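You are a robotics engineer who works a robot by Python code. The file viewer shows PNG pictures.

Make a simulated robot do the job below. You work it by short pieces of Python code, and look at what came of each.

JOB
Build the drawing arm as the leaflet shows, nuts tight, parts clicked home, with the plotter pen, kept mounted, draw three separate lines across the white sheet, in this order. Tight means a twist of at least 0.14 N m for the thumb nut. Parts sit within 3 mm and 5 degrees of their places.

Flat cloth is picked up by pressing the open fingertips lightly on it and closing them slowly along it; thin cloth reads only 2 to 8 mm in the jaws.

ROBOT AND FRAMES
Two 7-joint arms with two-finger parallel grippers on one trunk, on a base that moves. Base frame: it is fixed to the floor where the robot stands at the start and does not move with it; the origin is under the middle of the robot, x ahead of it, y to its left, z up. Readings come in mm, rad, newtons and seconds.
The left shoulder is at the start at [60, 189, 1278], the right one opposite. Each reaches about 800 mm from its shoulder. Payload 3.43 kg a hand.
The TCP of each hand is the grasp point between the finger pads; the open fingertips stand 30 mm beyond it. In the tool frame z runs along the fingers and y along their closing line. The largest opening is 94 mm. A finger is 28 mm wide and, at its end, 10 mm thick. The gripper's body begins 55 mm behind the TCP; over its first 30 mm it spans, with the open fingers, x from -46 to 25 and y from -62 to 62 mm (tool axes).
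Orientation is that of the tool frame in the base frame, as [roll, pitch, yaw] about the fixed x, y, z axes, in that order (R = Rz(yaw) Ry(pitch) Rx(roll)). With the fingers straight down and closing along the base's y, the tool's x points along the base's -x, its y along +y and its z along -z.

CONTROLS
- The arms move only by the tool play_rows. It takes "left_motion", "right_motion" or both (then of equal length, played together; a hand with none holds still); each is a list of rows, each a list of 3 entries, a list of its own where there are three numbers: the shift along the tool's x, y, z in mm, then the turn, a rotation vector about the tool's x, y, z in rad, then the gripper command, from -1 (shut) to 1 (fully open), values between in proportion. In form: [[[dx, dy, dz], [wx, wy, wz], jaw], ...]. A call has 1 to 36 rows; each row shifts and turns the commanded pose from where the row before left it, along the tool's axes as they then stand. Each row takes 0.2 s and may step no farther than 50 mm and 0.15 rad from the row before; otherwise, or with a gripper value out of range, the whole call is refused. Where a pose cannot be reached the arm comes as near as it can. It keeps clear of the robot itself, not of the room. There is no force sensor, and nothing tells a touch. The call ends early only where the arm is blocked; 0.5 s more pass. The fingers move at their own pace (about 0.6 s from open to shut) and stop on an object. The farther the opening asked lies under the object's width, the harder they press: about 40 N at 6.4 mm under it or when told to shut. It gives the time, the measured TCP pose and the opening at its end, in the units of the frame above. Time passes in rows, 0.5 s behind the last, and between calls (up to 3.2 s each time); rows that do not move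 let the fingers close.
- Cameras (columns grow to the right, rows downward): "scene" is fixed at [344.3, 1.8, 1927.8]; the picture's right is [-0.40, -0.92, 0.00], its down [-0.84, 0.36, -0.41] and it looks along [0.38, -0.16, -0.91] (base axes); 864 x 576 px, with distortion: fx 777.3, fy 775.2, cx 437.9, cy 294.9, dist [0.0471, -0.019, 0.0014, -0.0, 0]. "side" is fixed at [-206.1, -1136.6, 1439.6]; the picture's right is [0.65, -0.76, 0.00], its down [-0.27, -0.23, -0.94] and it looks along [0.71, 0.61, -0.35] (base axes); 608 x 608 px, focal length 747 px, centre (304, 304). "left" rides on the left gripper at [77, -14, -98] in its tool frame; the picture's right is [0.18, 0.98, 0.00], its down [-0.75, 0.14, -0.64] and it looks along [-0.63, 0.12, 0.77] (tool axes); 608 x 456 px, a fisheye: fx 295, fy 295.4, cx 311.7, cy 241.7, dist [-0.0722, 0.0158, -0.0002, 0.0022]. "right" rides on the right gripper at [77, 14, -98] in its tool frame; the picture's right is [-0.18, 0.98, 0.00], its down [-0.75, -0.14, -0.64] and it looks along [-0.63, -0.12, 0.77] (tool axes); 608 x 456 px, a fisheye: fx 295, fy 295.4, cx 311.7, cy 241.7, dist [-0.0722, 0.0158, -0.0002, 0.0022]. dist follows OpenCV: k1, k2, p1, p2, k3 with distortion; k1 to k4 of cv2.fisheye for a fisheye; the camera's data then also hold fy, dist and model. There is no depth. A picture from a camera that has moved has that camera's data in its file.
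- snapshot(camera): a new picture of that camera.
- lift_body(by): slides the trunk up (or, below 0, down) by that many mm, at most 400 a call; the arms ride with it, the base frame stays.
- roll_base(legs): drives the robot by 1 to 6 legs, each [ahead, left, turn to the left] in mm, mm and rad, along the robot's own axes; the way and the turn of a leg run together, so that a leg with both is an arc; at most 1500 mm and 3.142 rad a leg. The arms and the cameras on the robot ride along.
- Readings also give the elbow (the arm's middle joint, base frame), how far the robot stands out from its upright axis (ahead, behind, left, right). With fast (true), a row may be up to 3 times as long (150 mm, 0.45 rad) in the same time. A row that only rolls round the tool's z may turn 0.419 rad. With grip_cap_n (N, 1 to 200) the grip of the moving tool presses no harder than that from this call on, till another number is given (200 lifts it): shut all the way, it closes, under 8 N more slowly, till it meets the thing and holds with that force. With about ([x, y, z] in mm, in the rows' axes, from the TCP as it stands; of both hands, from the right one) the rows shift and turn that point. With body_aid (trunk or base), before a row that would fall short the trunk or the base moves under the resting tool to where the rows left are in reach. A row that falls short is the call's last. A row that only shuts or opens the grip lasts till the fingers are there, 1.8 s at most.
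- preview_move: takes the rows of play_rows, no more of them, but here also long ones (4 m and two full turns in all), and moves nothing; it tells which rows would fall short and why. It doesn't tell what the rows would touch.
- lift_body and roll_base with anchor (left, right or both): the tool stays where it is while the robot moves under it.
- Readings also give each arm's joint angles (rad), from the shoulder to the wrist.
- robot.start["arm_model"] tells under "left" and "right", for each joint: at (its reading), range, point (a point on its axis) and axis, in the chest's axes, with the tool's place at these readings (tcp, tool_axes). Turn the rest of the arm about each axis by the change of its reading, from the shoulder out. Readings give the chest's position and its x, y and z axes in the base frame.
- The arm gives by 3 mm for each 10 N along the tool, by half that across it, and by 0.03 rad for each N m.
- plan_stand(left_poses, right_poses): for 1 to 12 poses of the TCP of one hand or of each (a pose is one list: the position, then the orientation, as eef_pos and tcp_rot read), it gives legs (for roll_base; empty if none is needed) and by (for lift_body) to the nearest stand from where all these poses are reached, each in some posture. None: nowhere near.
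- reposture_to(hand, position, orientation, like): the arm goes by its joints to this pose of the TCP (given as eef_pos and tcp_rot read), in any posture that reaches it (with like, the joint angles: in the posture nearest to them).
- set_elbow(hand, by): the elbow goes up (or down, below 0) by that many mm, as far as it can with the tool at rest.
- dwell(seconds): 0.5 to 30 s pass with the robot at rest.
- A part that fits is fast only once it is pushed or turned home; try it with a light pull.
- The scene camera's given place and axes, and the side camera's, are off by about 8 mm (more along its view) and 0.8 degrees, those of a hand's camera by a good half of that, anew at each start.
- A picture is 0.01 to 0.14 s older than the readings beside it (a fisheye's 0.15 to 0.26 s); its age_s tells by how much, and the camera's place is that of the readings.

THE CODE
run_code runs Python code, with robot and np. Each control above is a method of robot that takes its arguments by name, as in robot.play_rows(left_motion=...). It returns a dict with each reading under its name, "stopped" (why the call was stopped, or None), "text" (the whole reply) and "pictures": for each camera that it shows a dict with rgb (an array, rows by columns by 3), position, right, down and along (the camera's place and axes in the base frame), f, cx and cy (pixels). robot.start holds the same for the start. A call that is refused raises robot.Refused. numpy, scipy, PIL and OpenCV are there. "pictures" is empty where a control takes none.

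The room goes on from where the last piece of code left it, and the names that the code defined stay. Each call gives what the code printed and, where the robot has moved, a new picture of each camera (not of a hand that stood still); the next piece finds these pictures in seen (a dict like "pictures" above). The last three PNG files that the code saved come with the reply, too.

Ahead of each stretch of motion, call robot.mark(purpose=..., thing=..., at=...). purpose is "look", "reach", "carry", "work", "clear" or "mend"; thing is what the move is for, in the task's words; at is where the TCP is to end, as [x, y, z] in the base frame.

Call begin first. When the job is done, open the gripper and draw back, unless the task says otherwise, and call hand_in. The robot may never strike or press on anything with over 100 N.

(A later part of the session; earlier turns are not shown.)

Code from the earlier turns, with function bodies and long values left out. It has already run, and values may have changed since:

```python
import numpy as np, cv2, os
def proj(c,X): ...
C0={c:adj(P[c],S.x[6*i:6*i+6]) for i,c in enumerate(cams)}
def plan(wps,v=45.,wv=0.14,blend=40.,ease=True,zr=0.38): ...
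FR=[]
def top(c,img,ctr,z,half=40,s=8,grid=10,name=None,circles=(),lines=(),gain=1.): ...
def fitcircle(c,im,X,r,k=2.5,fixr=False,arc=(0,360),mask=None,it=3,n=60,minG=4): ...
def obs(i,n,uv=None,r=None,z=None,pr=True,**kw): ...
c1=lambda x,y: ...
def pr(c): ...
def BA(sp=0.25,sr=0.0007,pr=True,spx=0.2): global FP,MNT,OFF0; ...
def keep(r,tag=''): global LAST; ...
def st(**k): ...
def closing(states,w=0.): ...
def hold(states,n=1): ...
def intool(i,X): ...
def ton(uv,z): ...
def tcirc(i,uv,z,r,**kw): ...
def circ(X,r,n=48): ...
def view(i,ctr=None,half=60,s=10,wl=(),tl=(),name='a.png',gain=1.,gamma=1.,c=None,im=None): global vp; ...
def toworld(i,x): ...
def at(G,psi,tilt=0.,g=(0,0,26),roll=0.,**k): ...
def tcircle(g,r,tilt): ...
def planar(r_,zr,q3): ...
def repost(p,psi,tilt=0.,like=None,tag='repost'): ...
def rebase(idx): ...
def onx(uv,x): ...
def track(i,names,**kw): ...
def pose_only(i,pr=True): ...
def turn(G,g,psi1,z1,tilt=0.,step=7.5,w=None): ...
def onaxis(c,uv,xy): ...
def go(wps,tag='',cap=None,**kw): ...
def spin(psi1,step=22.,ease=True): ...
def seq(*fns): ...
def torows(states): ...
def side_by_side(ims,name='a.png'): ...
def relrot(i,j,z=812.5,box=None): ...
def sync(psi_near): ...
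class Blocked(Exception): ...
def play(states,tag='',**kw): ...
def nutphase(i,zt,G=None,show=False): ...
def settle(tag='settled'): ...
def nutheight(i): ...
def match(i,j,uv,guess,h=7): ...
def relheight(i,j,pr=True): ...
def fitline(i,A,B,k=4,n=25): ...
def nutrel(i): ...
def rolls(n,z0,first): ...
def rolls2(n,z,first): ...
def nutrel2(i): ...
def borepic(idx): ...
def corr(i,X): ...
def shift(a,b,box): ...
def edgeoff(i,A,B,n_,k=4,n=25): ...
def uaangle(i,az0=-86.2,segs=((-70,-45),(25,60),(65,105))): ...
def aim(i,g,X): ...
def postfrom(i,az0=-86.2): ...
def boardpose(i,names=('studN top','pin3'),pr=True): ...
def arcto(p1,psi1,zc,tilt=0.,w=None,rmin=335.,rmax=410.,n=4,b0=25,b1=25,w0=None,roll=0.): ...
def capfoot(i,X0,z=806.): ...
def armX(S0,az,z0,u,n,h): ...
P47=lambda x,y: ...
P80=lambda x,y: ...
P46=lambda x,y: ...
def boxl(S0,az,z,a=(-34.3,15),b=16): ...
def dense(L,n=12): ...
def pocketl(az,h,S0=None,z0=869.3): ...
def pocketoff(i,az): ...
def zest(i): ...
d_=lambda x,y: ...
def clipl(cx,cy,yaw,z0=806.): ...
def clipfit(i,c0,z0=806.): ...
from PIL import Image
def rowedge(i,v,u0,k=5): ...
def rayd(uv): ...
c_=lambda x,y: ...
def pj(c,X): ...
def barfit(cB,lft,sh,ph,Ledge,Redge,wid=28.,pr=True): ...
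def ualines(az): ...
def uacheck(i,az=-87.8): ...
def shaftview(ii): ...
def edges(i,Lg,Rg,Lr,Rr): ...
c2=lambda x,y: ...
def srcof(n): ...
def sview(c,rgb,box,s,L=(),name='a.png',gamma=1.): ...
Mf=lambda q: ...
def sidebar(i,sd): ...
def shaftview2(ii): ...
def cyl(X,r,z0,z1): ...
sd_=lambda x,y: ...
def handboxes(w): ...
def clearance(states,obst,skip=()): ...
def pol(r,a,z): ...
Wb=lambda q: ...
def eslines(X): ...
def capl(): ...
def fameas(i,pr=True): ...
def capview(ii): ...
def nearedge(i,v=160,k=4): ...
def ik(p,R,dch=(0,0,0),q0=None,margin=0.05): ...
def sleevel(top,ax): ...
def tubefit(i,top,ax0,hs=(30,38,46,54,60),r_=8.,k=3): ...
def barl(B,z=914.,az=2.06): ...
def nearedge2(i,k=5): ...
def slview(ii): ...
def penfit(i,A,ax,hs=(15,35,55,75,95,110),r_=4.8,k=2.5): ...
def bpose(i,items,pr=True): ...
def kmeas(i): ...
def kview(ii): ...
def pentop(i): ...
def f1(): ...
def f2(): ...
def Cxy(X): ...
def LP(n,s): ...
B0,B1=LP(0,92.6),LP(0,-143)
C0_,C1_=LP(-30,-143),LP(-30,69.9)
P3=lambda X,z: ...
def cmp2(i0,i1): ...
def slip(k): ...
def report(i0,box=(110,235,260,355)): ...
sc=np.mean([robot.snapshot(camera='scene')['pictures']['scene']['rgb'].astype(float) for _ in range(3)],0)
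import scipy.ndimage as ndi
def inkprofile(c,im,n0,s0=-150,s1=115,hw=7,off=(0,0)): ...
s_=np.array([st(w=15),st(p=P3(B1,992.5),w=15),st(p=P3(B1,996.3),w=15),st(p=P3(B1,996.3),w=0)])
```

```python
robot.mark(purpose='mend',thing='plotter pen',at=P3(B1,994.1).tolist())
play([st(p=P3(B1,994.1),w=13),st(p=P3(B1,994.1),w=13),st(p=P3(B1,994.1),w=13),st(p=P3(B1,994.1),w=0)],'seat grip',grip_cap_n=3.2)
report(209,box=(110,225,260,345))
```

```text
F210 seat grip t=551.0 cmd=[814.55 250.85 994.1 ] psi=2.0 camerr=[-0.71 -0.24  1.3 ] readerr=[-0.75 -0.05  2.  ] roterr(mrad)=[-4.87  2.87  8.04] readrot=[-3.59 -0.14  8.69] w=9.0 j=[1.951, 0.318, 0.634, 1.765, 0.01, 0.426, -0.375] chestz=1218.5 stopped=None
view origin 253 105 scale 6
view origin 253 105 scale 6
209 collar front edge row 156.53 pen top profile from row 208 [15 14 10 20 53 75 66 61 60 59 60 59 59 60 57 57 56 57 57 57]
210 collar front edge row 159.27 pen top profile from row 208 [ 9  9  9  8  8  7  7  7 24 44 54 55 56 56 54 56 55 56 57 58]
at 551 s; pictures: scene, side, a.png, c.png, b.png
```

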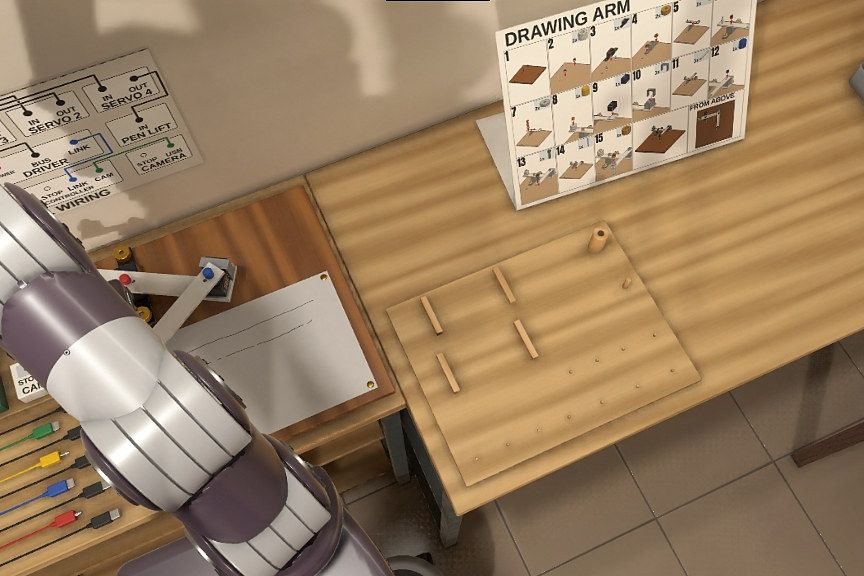

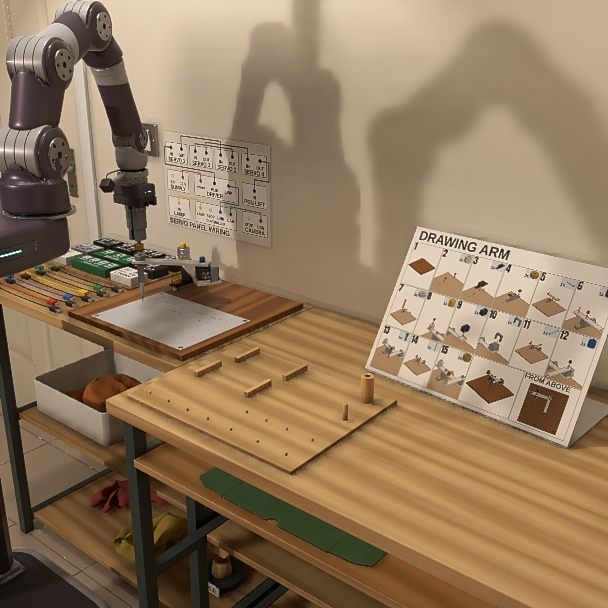

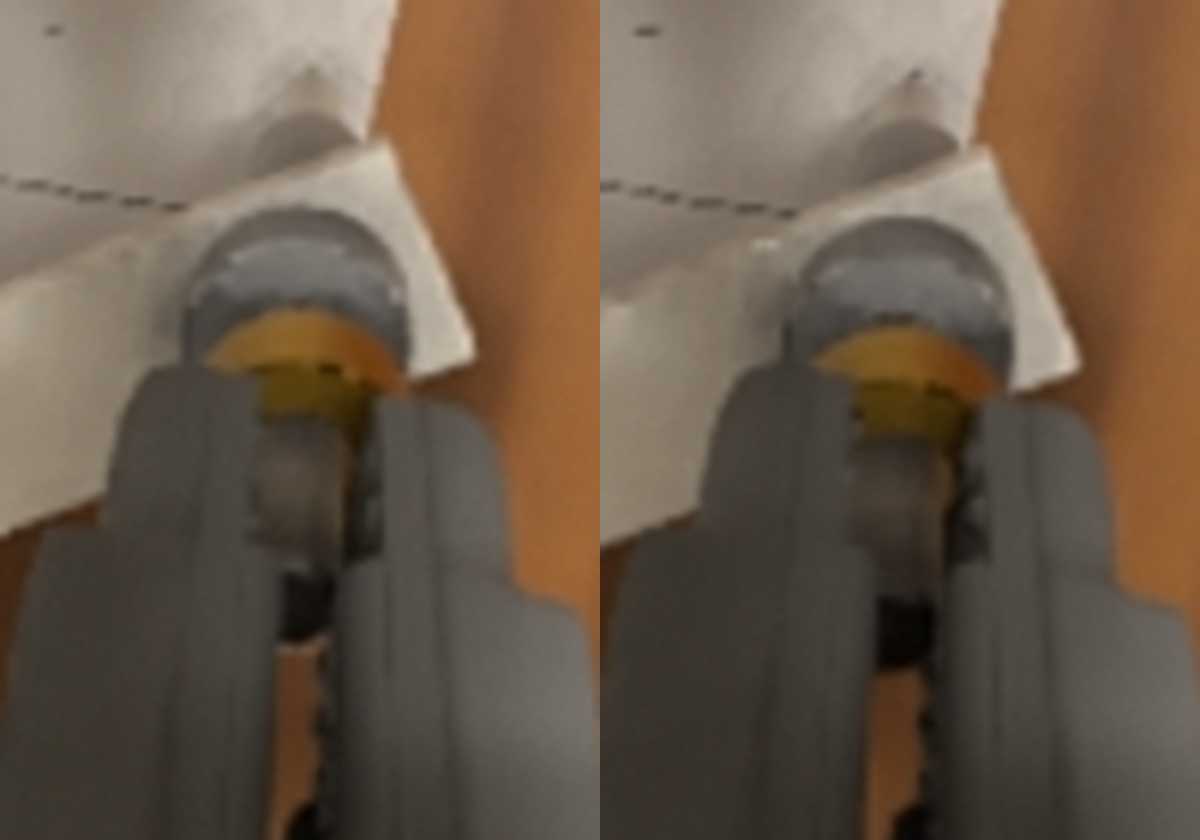

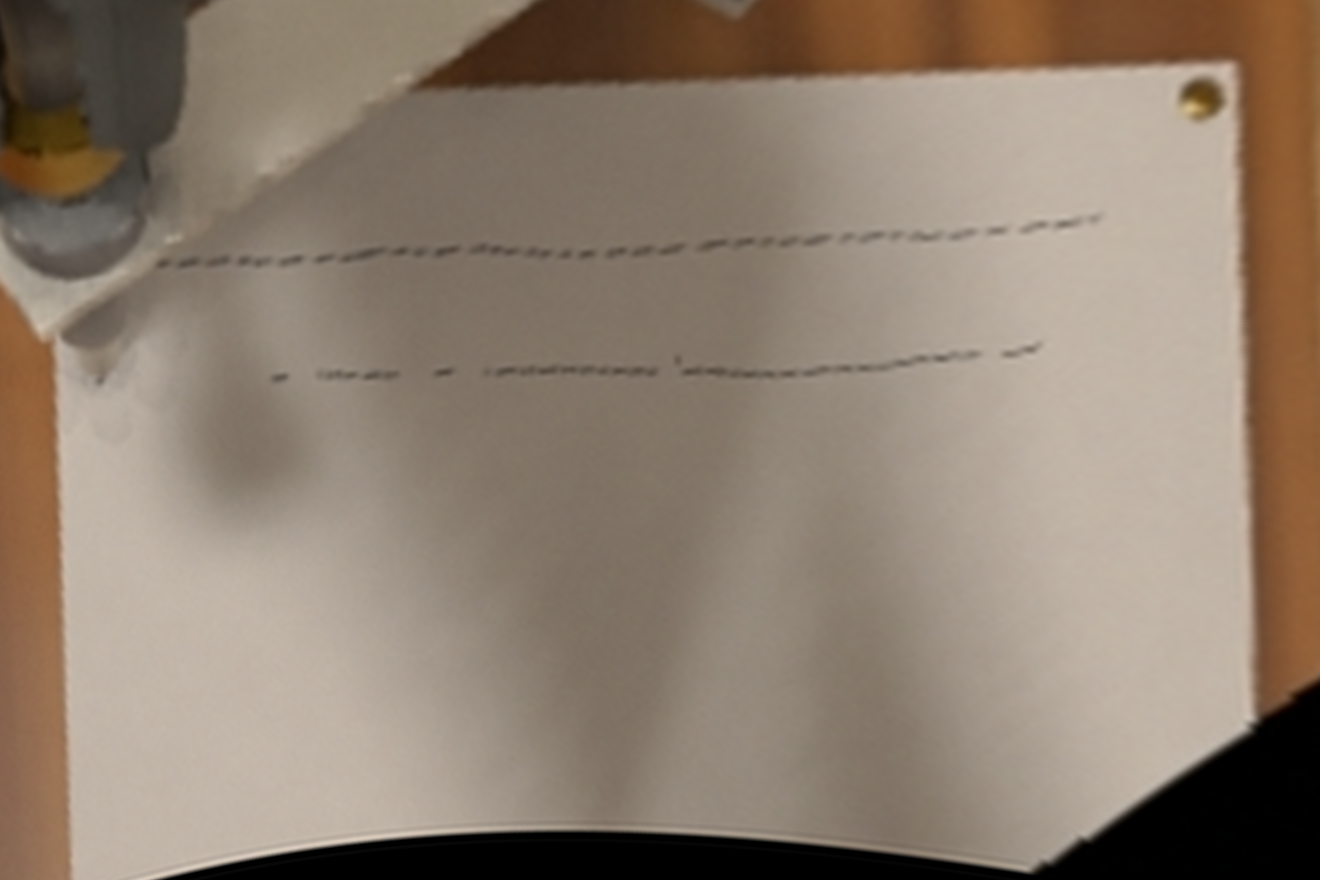

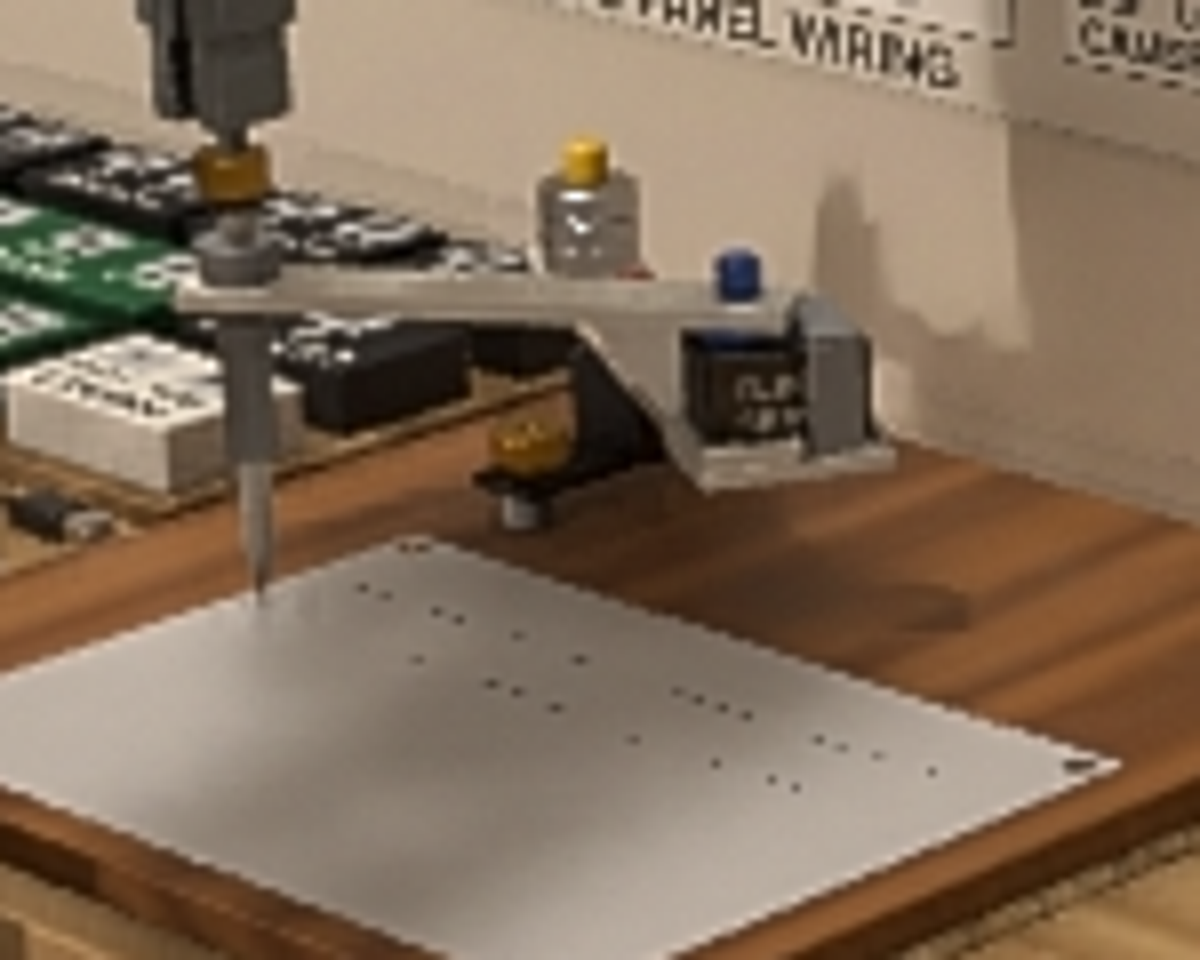

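```python
robot.mark(purpose='mend',thing='second line on the white sheet',at=P3(LP(-0.7,92.6),988.6).tolist())
zf=lambda s:992.3-3.7*(s+143)/235.6
s_=seq(lambda:np.array([st(p=P3(B1,992.3))]),lambda:plan([dict(p=P3(LP(-0.7,-60),zf(-60))),dict(p=P3(LP(-2.2,30),zf(30))),dict(p=P3(LP(-0.7,92.6),zf(92.6)))],v=9.5)); print(len(s_))
play(s_,'line 2 again',grip_cap_n=3.2)
report(210)
def sceneink(n0s,s0=-60,s1=115):
    sc=np.mean([robot.snapshot(camera='scene')['pictures']['scene']['rgb'].astype(float) for _ in range(3)],0); FR[-1]['scene']=sc
    for n0 in n0s:
        ss,dk,lat=inkprofile(C0['scene'],sc,n0,s0=s0,s1=s1); print(n0,''.join(str(min(9,int(round(x*10)))) for x in dk)); print(np.round(lat[::10],1))
    return sc
```

```text
28
F211 line 2 again t=557.0 cmd=[820.69  15.32 988.6 ] psi=2.0 camerr=[0.49 1.32 4.62] readerr=[1.61 0.78 5.7 ] roterr(mrad)=[ 0.92 -2.69  8.91] readrot=[ 0.75 -3.97  8.69] w=9.3 j=[1.246, 0.311, 0.641, 1.785, -0.003, 0.4, 0.342] chestz=1218.6 stopped=None
view origin 253 105 scale 6
view origin 253 105 scale 6
210 collar front edge row 159.27 pen top profile from row 208 [ 9  9  9  8  8  7  7  7 24 44 54 55 56 56 54 56 55 56 57 58]
211 collar front edge row 160.68 pen top profile from row 208 [ 8  9  8  9  9  9 10  8  8 22 52 76 89 89 88 88 88 90 90 90]
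at 557 s; pictures: scene, left, side, a.png, c.png, b.png
```

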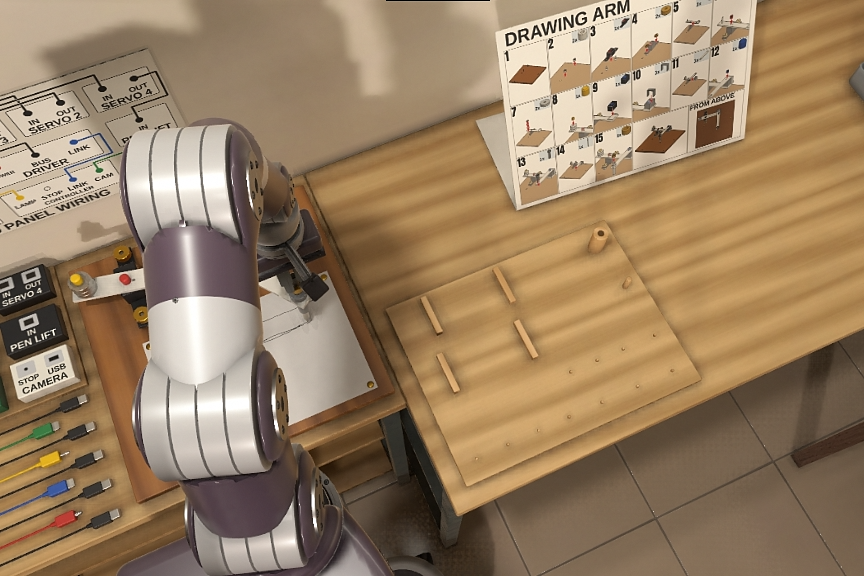

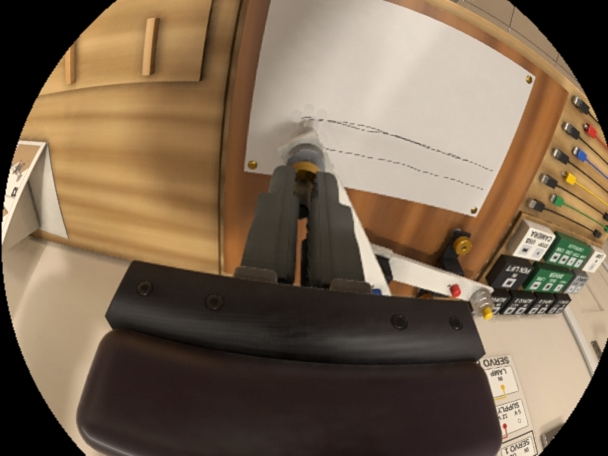

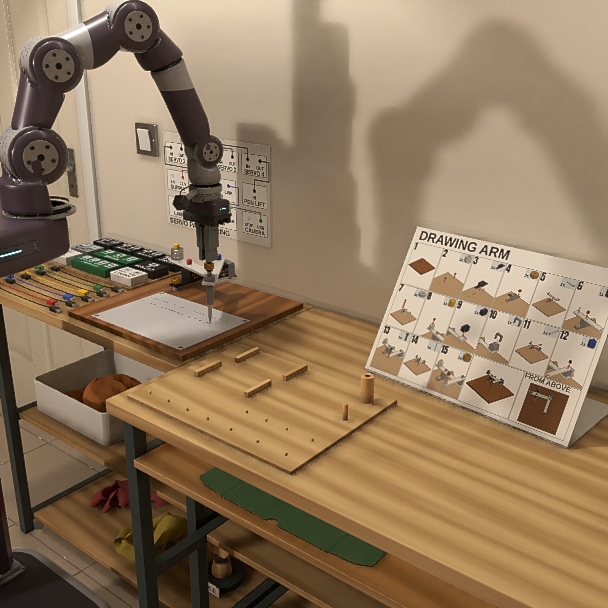

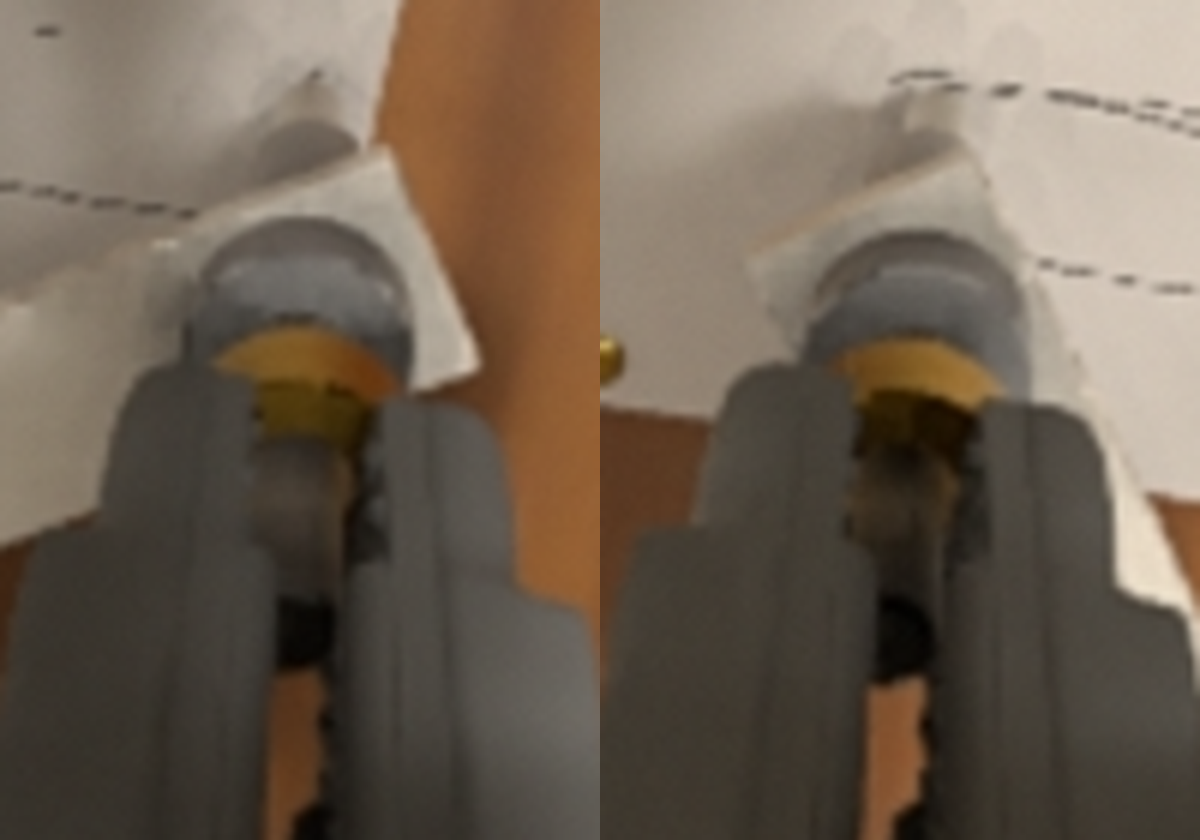

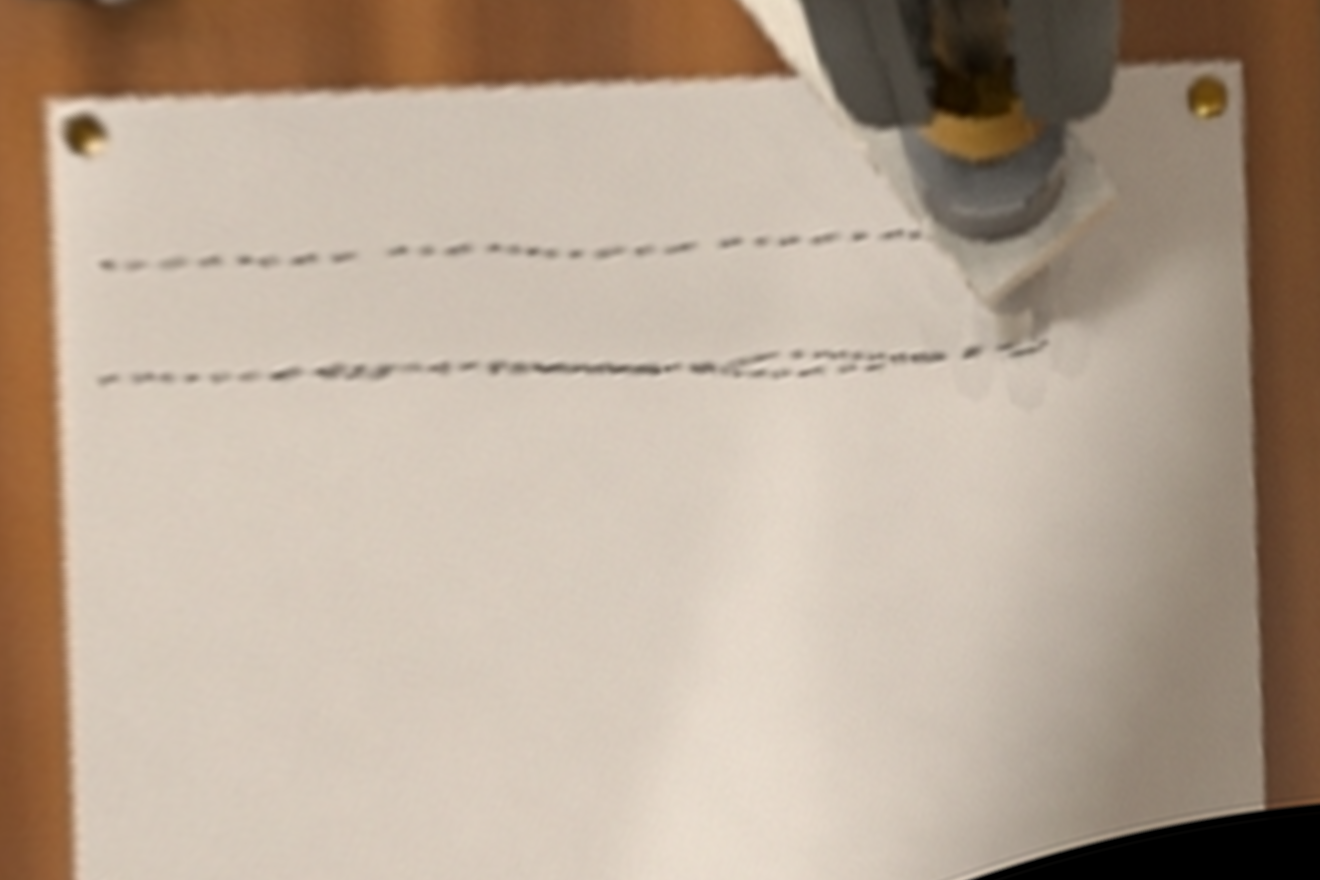

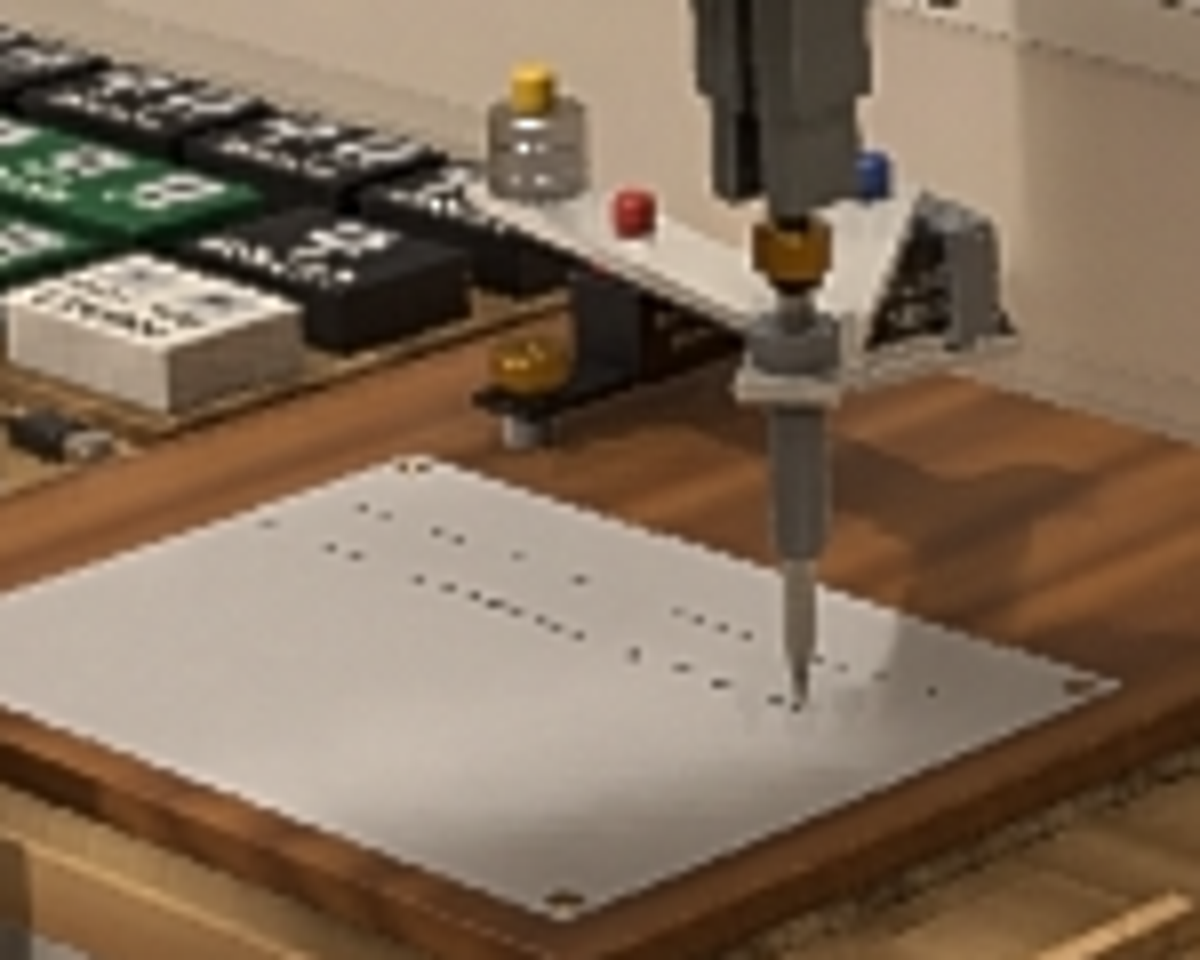

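```python
Bq=LP(-0.7,92.6)
robot.mark(purpose='carry',thing='plotter pen',at=P3(C0_,999.5).tolist())
s_=seq(lambda:np.array([st(p=P3(Bq,992.5)),st(p=P3(Bq,996.5)),st(p=P3(Bq,999.5))]),lambda:plan([dict(p=P3(C0_,999.5))],v=22)); print(len(s_))
play(s_,'to start of line 3',grip_cap_n=5)
report(211,box=(105,225,255,345))
sc=sceneink([30,0])
```

```text
16
F212 to start of line 3 t=560.8 cmd=[784.56 249.98 999.5 ] psi=2.0 camerr=[-2.54  0.23  0.79] readerr=[-0.66  0.32  1.6 ] roterr(mrad)=[-6.18 -1.28  9.72] readrot=[-6.47 -3.25  7.68] w=8.9 j=[1.993, 0.237, 0.661, 1.864, 0.016, 0.379, -0.424] chestz=1218.5 stopped=None
view origin 253 105 scale 6
view origin 253 105 scale 6
211 collar front edge row 160.68 pen top profile from row 208 [ 8  9  8  9  9  9 10  8  8 22 52 76 89 89 88 88 88 90 90 90]
212 collar front edge row 160.56 pen top profile from row 208 [ 8  8  8  8  8  8  9  8  8 12 33 54 69 75 74 72 73 72 73 73]
30 4553553576455444457423445566446752375344444544565258554324456544566555445544553465566656545555445534535534542445445544664234533444445425644434333444234445234323444575100000000
[ 0.4  0.9 -0.1 -0.8 -1.6 -0.9 -1.5 -0.2 -0.1 -0.1  0.1  0.1  0.2 -0.2  0.9  1.3  2.1  0. ]
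0 4699997444455468999979989999988889878999899799789999998999635799999998888999799977886998888997898899999998997999999989999999999799999898666432378987554630000000000000000000000
[ 1.   1.3  0.7  0.2 -0.2 -0.9 -0.5 -1.1 -0.3 -0.7 -1.5 -0.5 -0.7  0.3  1.3  1.2  0.   0. ]
at 561 s; pictures: scene, left, side, a.png, c.png, b.png
```

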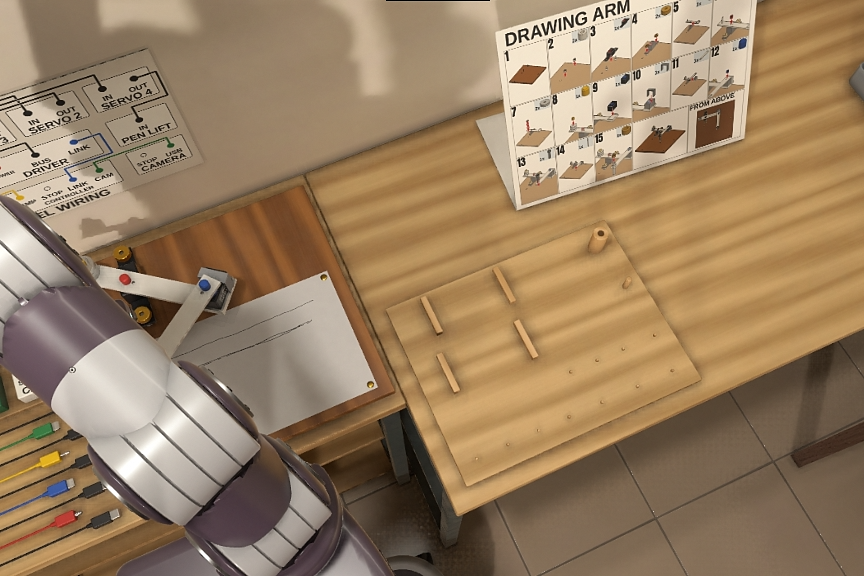

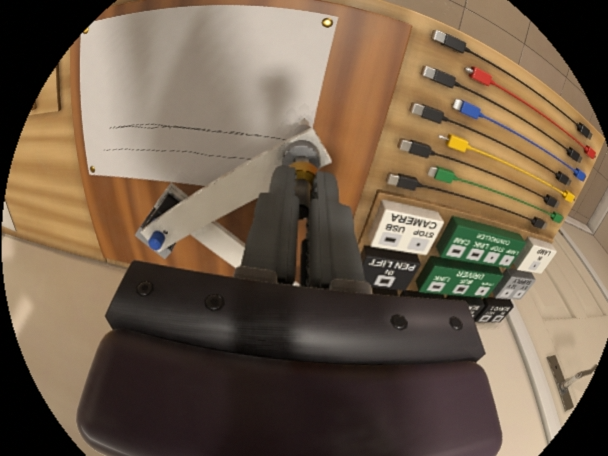

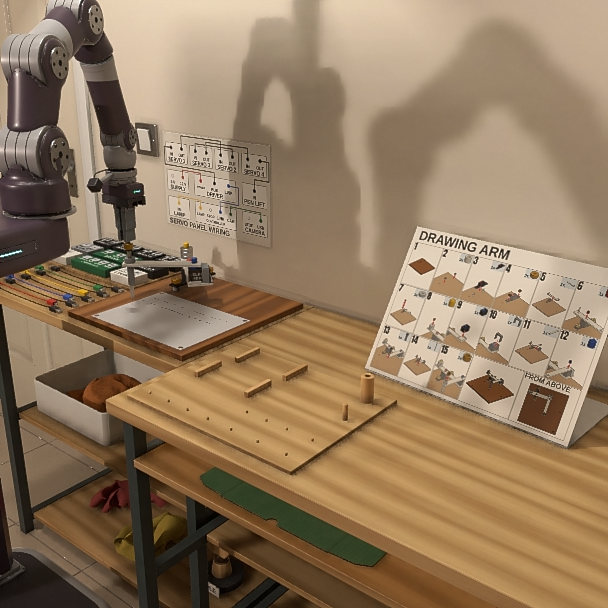

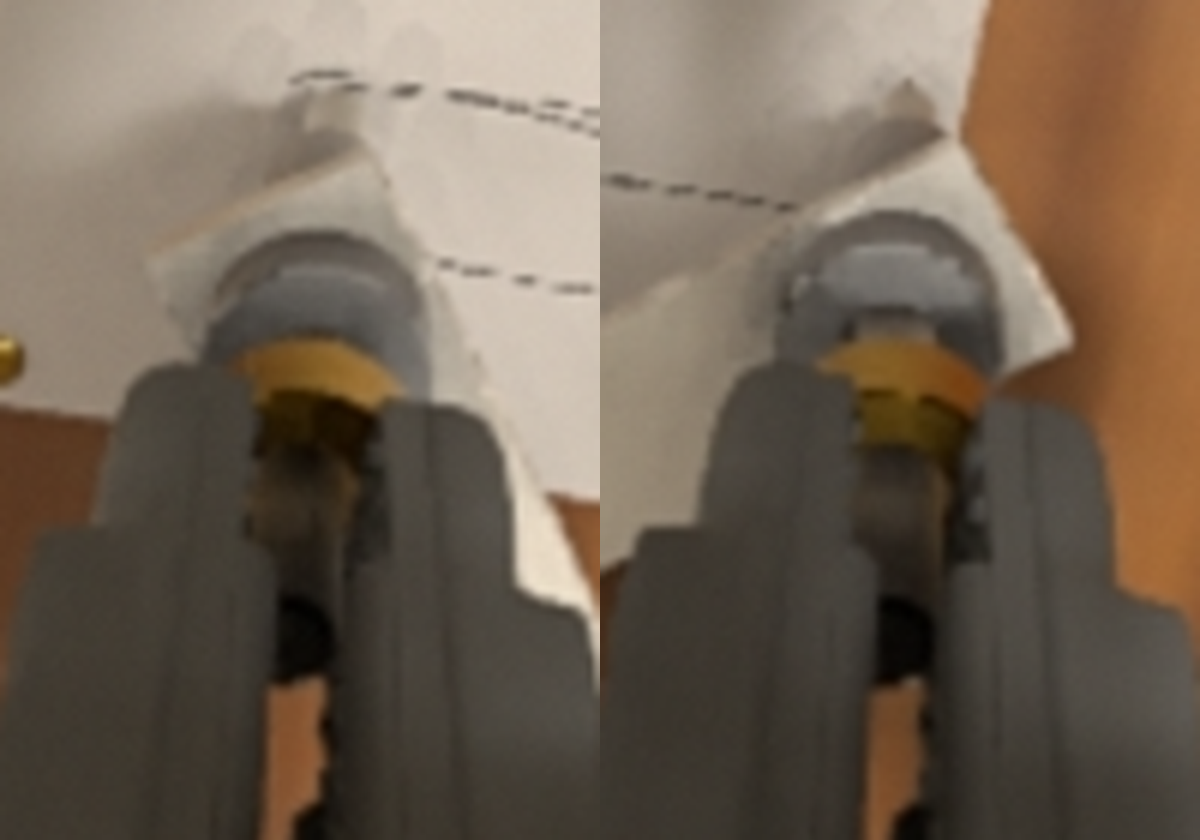

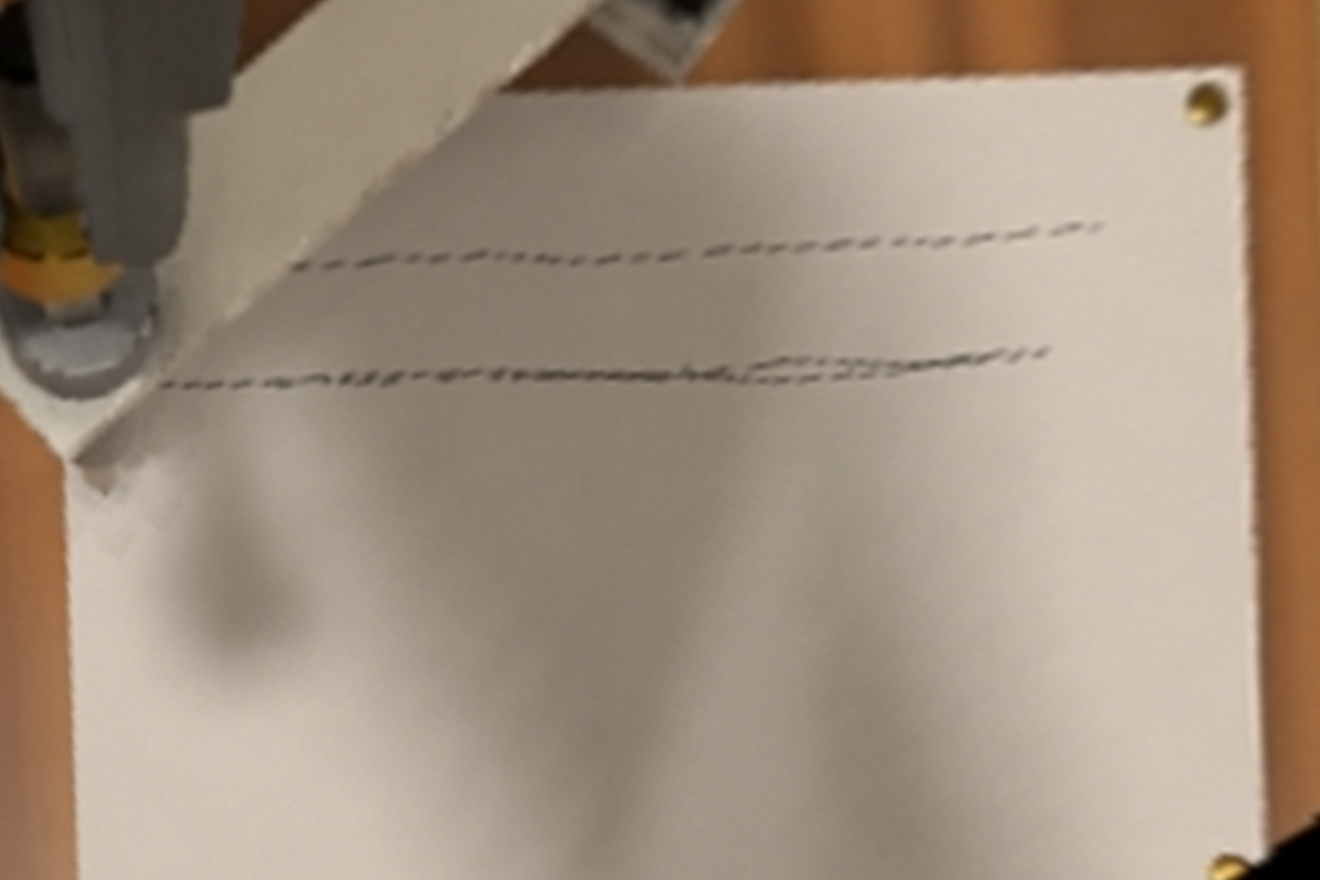

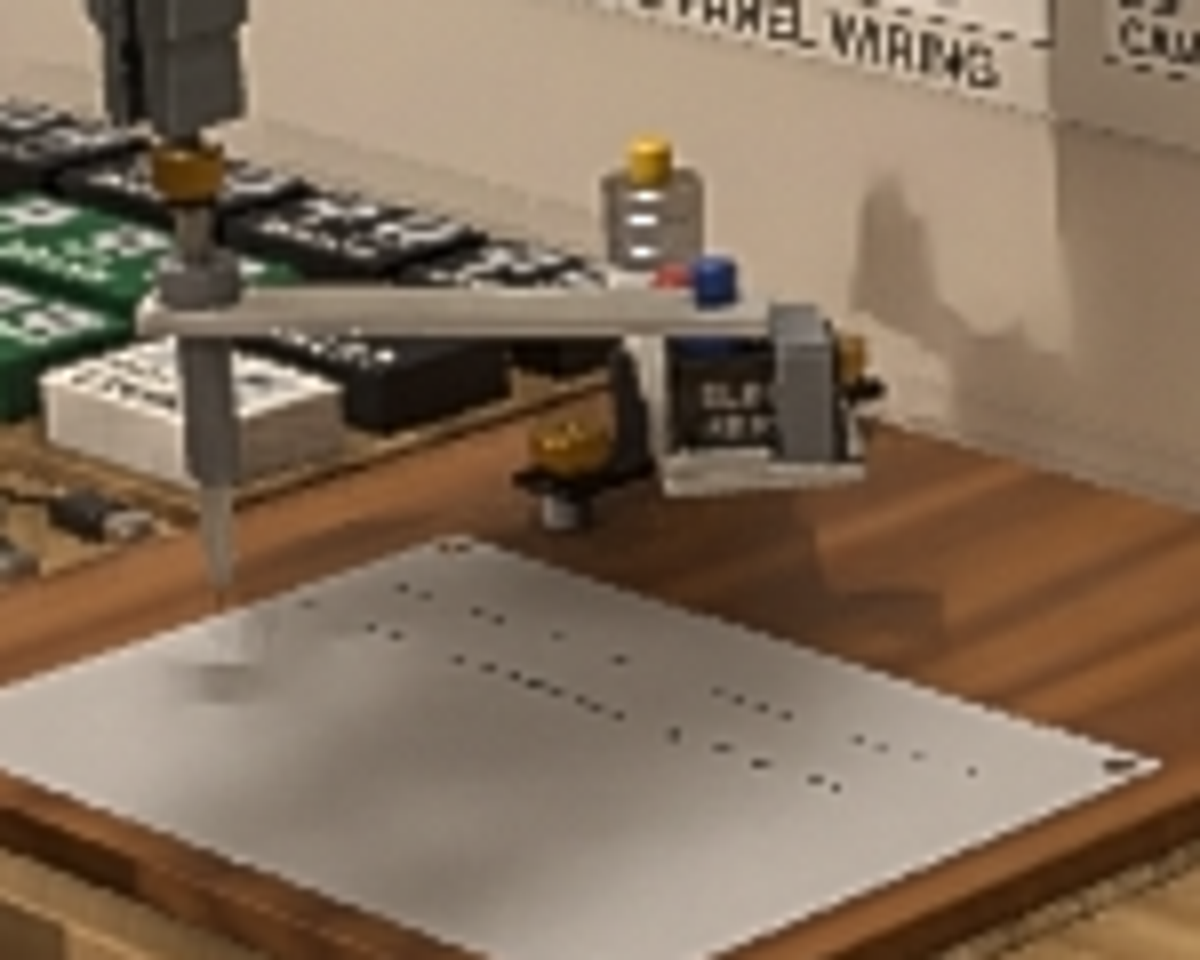

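```python
robot.mark(purpose='work',thing='third line on the white sheet',at=P3(C1_,989.8).tolist())
s_=seq(lambda:np.array([st(p=P3(C0_,994.5)),st(p=P3(C0_,991.1))]),lambda:plan([dict(p=P3(C1_,989.8))],v=9.5)); print(len(s_))
play(s_,'line 3',grip_cap_n=3.0)
report(212)
sc=sceneink([-30],s0=-20,s1=80)
```

```text
26
F213 line 3 t=566.4 cmd=[790.74  37.17 989.8 ] psi=2.0 camerr=[ 1.29 -0.78  0.91] readerr=[ 0.86 -0.47  2.5 ] roterr(mrad)=[-2.92 -0.75 11.81] readrot=[-2.55 -1.1   8.68] w=9.0 j=[1.286, 0.225, 0.686, 1.909, 0.005, 0.319, 0.293] chestz=1217.9 stopped=None
view origin 253 105 scale 6
view origin 253 105 scale 6
212 collar front edge row 160.56 pen top profile from row 208 [ 8  8  8  8  8  8  9  8  8 12 33 54 69 75 74 72 73 72 73 73]
213 collar front edge row 161.77 pen top profile from row 208 [ 3  4  6  6  5  6  6  6  6  6  5 13 51 93 90 86 86 88 89 89]
-30 9999989999999999999999974564555444544555566545457544544545675554665764499754347668779999999999986668
[-5.2 -5.  -5.2  2.9  4.1  3.8  3.9  3.6  3.5  5.5]
at 566 s; pictures: scene, left, side, a.png, c.png, b.png
```

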